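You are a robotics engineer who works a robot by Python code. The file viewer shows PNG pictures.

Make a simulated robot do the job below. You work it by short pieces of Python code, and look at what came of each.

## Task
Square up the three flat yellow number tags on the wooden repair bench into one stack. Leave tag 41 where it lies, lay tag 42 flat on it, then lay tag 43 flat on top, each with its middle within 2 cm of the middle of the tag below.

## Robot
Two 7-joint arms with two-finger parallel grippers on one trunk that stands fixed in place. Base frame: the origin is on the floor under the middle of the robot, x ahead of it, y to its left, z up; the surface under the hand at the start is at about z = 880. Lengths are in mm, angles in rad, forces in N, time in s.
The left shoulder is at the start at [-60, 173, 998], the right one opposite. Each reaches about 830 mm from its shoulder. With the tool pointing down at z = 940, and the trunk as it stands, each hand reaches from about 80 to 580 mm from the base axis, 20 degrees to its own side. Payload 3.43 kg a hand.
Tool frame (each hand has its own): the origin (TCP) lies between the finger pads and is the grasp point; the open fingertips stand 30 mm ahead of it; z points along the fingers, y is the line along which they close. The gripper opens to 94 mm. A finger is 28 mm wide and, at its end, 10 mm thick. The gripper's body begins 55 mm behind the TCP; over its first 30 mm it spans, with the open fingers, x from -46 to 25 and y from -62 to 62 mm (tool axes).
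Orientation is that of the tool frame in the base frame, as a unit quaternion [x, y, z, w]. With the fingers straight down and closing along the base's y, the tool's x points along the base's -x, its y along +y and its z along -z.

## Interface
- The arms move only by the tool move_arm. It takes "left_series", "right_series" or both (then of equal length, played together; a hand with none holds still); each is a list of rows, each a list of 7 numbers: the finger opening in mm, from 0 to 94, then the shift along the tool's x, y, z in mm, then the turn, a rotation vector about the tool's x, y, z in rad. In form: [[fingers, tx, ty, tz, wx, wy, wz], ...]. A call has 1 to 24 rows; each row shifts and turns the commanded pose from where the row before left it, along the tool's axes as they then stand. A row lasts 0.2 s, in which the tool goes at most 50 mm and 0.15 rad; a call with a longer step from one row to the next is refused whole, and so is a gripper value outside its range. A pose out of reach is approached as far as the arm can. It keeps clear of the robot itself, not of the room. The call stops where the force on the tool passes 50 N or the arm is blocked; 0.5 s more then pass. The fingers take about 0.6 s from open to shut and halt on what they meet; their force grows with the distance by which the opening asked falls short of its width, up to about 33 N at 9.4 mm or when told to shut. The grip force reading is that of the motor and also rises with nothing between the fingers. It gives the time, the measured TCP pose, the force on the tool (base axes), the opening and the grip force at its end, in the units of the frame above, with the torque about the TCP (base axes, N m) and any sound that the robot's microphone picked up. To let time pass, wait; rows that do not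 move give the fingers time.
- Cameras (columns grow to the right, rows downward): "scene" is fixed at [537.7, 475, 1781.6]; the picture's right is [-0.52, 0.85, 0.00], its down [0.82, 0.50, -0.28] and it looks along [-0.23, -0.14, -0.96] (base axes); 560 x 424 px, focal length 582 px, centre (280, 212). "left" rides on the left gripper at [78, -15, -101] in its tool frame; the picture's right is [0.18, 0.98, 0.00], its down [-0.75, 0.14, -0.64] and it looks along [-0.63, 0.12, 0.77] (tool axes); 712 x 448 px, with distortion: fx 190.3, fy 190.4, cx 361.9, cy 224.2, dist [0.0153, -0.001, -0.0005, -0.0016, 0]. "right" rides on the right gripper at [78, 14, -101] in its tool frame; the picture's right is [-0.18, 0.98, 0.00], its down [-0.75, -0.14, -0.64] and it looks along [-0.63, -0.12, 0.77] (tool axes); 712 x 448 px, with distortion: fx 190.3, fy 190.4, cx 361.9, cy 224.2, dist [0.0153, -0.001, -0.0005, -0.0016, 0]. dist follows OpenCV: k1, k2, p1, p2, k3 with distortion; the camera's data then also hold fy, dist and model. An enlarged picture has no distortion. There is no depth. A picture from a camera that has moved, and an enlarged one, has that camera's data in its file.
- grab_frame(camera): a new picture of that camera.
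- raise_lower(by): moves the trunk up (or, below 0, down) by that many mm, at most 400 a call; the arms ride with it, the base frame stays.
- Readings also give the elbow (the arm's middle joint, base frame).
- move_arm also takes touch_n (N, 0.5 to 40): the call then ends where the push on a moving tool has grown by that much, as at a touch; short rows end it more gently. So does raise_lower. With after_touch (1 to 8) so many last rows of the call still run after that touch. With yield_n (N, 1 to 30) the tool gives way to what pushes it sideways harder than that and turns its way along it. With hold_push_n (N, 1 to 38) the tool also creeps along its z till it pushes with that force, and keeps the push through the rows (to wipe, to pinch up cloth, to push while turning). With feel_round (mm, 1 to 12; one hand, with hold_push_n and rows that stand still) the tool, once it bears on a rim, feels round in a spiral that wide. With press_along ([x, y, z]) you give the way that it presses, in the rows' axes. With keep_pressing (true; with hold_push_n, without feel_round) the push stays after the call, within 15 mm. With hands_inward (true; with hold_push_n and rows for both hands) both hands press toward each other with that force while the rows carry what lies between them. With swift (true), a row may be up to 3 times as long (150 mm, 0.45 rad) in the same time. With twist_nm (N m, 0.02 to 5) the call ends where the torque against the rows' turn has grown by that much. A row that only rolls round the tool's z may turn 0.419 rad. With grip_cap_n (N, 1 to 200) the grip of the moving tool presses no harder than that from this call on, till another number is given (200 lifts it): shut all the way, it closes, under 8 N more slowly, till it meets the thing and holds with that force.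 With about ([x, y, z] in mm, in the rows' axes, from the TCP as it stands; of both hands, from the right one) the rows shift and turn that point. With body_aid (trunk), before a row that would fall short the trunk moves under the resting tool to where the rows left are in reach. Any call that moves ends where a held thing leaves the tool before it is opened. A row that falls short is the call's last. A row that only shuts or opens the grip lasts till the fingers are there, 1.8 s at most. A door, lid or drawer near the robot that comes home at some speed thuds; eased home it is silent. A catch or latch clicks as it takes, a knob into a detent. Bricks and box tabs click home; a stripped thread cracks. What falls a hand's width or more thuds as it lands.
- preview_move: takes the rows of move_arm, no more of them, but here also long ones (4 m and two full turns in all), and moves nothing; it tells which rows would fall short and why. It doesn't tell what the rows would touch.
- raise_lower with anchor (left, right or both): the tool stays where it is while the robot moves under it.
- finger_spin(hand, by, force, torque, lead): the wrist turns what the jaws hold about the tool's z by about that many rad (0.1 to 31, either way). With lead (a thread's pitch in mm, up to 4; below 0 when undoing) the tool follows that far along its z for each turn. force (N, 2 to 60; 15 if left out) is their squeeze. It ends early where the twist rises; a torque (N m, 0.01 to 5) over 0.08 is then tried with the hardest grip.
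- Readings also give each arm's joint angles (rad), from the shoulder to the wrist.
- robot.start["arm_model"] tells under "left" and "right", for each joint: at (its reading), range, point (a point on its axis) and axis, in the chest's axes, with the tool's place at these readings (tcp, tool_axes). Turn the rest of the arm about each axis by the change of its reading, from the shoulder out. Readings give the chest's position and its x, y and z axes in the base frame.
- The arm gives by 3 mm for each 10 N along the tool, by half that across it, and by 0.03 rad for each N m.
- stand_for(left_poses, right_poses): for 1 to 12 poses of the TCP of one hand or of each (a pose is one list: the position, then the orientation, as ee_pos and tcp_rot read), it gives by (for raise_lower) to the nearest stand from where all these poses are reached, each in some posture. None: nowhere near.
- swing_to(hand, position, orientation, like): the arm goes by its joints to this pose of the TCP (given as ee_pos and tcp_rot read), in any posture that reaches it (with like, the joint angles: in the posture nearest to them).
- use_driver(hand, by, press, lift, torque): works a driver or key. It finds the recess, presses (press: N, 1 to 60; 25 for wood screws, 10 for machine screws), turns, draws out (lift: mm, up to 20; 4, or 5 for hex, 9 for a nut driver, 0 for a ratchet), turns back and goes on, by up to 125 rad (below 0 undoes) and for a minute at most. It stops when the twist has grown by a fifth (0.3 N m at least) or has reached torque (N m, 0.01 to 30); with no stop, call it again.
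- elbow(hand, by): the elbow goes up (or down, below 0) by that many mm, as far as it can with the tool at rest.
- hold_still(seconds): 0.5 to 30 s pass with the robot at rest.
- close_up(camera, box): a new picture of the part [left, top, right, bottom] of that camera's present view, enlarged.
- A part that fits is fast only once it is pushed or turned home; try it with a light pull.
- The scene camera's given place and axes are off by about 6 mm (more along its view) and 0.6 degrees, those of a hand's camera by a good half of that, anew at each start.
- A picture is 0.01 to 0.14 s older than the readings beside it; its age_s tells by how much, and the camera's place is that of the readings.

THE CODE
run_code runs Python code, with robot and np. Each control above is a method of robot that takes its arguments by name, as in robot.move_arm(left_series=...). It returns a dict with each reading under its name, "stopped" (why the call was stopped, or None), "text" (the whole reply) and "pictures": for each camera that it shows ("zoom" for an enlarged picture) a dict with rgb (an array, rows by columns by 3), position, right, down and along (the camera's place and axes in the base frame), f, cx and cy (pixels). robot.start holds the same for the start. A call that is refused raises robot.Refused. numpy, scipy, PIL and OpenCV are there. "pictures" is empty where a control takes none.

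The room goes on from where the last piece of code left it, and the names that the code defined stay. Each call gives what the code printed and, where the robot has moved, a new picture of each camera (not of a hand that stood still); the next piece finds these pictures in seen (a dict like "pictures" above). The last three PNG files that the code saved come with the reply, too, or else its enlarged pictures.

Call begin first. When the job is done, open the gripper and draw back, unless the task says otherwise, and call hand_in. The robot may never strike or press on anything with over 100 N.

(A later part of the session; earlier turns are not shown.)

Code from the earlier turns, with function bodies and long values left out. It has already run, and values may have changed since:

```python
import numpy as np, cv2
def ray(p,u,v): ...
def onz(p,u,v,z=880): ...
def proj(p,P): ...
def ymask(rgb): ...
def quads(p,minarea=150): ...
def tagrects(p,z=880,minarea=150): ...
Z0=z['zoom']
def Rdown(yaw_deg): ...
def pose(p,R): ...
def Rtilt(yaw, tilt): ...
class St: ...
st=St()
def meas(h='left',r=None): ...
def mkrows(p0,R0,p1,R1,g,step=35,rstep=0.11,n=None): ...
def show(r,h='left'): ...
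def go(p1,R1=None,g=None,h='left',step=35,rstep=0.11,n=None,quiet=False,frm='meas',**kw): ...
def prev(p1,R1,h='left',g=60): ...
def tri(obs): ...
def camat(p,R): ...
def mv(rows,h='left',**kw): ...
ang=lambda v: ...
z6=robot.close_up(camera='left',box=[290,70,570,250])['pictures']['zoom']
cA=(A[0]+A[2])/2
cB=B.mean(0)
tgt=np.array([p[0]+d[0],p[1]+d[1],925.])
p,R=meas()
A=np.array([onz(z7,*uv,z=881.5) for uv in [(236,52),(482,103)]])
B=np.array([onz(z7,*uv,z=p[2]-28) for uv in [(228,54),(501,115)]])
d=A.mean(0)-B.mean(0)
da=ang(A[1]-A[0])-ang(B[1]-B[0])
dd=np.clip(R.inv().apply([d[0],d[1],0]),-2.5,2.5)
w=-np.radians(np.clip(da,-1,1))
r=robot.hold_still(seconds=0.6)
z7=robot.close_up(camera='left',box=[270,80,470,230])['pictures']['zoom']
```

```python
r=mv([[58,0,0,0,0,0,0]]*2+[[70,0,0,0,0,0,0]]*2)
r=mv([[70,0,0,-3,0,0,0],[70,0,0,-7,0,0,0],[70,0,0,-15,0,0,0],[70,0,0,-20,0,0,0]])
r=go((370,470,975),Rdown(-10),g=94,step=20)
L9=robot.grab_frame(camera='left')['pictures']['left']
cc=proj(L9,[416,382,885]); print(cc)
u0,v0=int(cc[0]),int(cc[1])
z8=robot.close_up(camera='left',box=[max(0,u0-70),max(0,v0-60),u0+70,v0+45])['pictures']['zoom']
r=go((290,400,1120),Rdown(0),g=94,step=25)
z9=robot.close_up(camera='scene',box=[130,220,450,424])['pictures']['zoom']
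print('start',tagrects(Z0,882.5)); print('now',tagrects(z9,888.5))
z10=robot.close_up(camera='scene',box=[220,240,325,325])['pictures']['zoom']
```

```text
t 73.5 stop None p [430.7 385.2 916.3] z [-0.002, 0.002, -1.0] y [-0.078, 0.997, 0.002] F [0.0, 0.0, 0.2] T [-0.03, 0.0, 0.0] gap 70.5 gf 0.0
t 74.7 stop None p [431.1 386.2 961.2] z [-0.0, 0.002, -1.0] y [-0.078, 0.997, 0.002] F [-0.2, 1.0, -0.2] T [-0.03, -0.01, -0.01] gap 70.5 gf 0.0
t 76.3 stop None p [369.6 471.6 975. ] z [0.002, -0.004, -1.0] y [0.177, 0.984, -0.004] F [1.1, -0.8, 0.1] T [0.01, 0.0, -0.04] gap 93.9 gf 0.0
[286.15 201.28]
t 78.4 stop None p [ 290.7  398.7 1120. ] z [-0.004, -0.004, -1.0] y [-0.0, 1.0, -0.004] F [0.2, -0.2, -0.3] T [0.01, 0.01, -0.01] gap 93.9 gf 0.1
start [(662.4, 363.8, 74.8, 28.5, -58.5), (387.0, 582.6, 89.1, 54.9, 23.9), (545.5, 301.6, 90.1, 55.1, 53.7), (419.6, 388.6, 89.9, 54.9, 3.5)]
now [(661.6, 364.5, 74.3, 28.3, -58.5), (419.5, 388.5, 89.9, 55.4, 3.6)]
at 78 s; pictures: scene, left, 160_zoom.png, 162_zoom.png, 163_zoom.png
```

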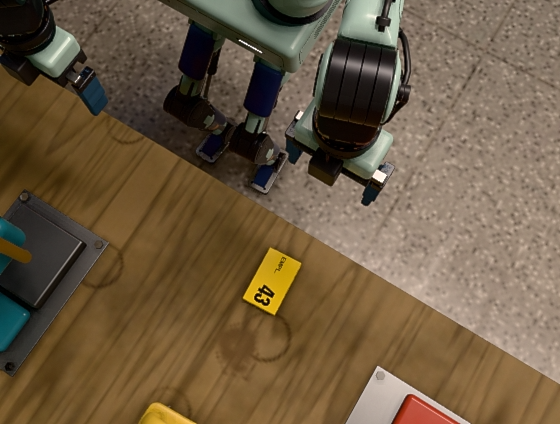

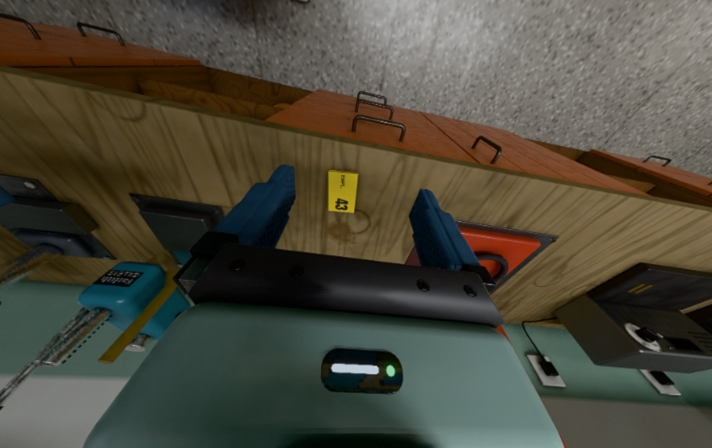

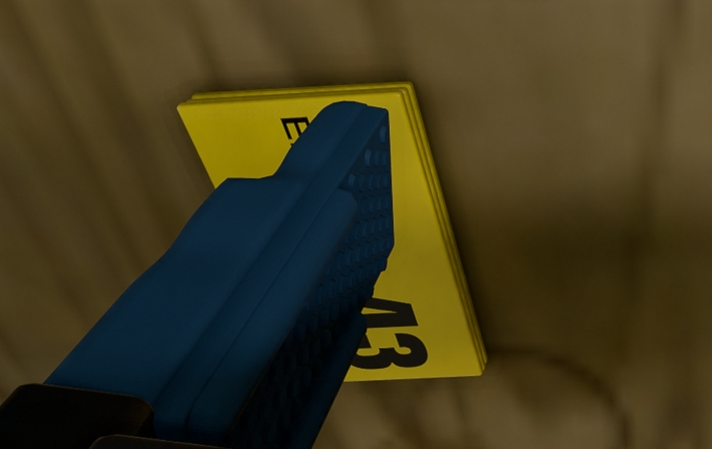

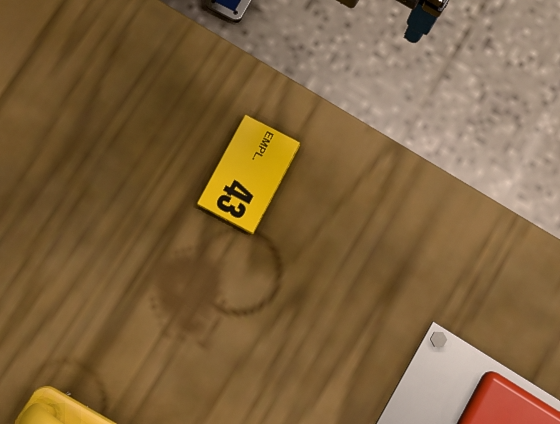

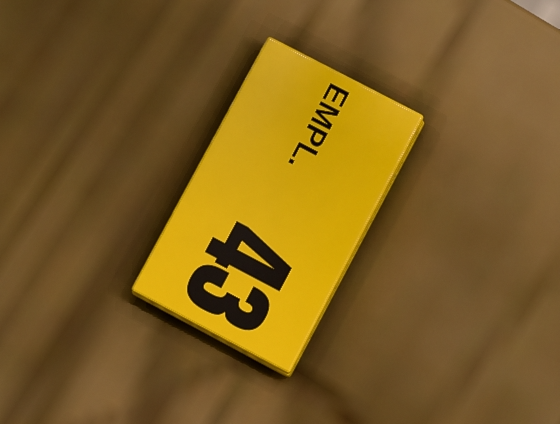

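Request:
hand_in()

```text
Handed in.
```

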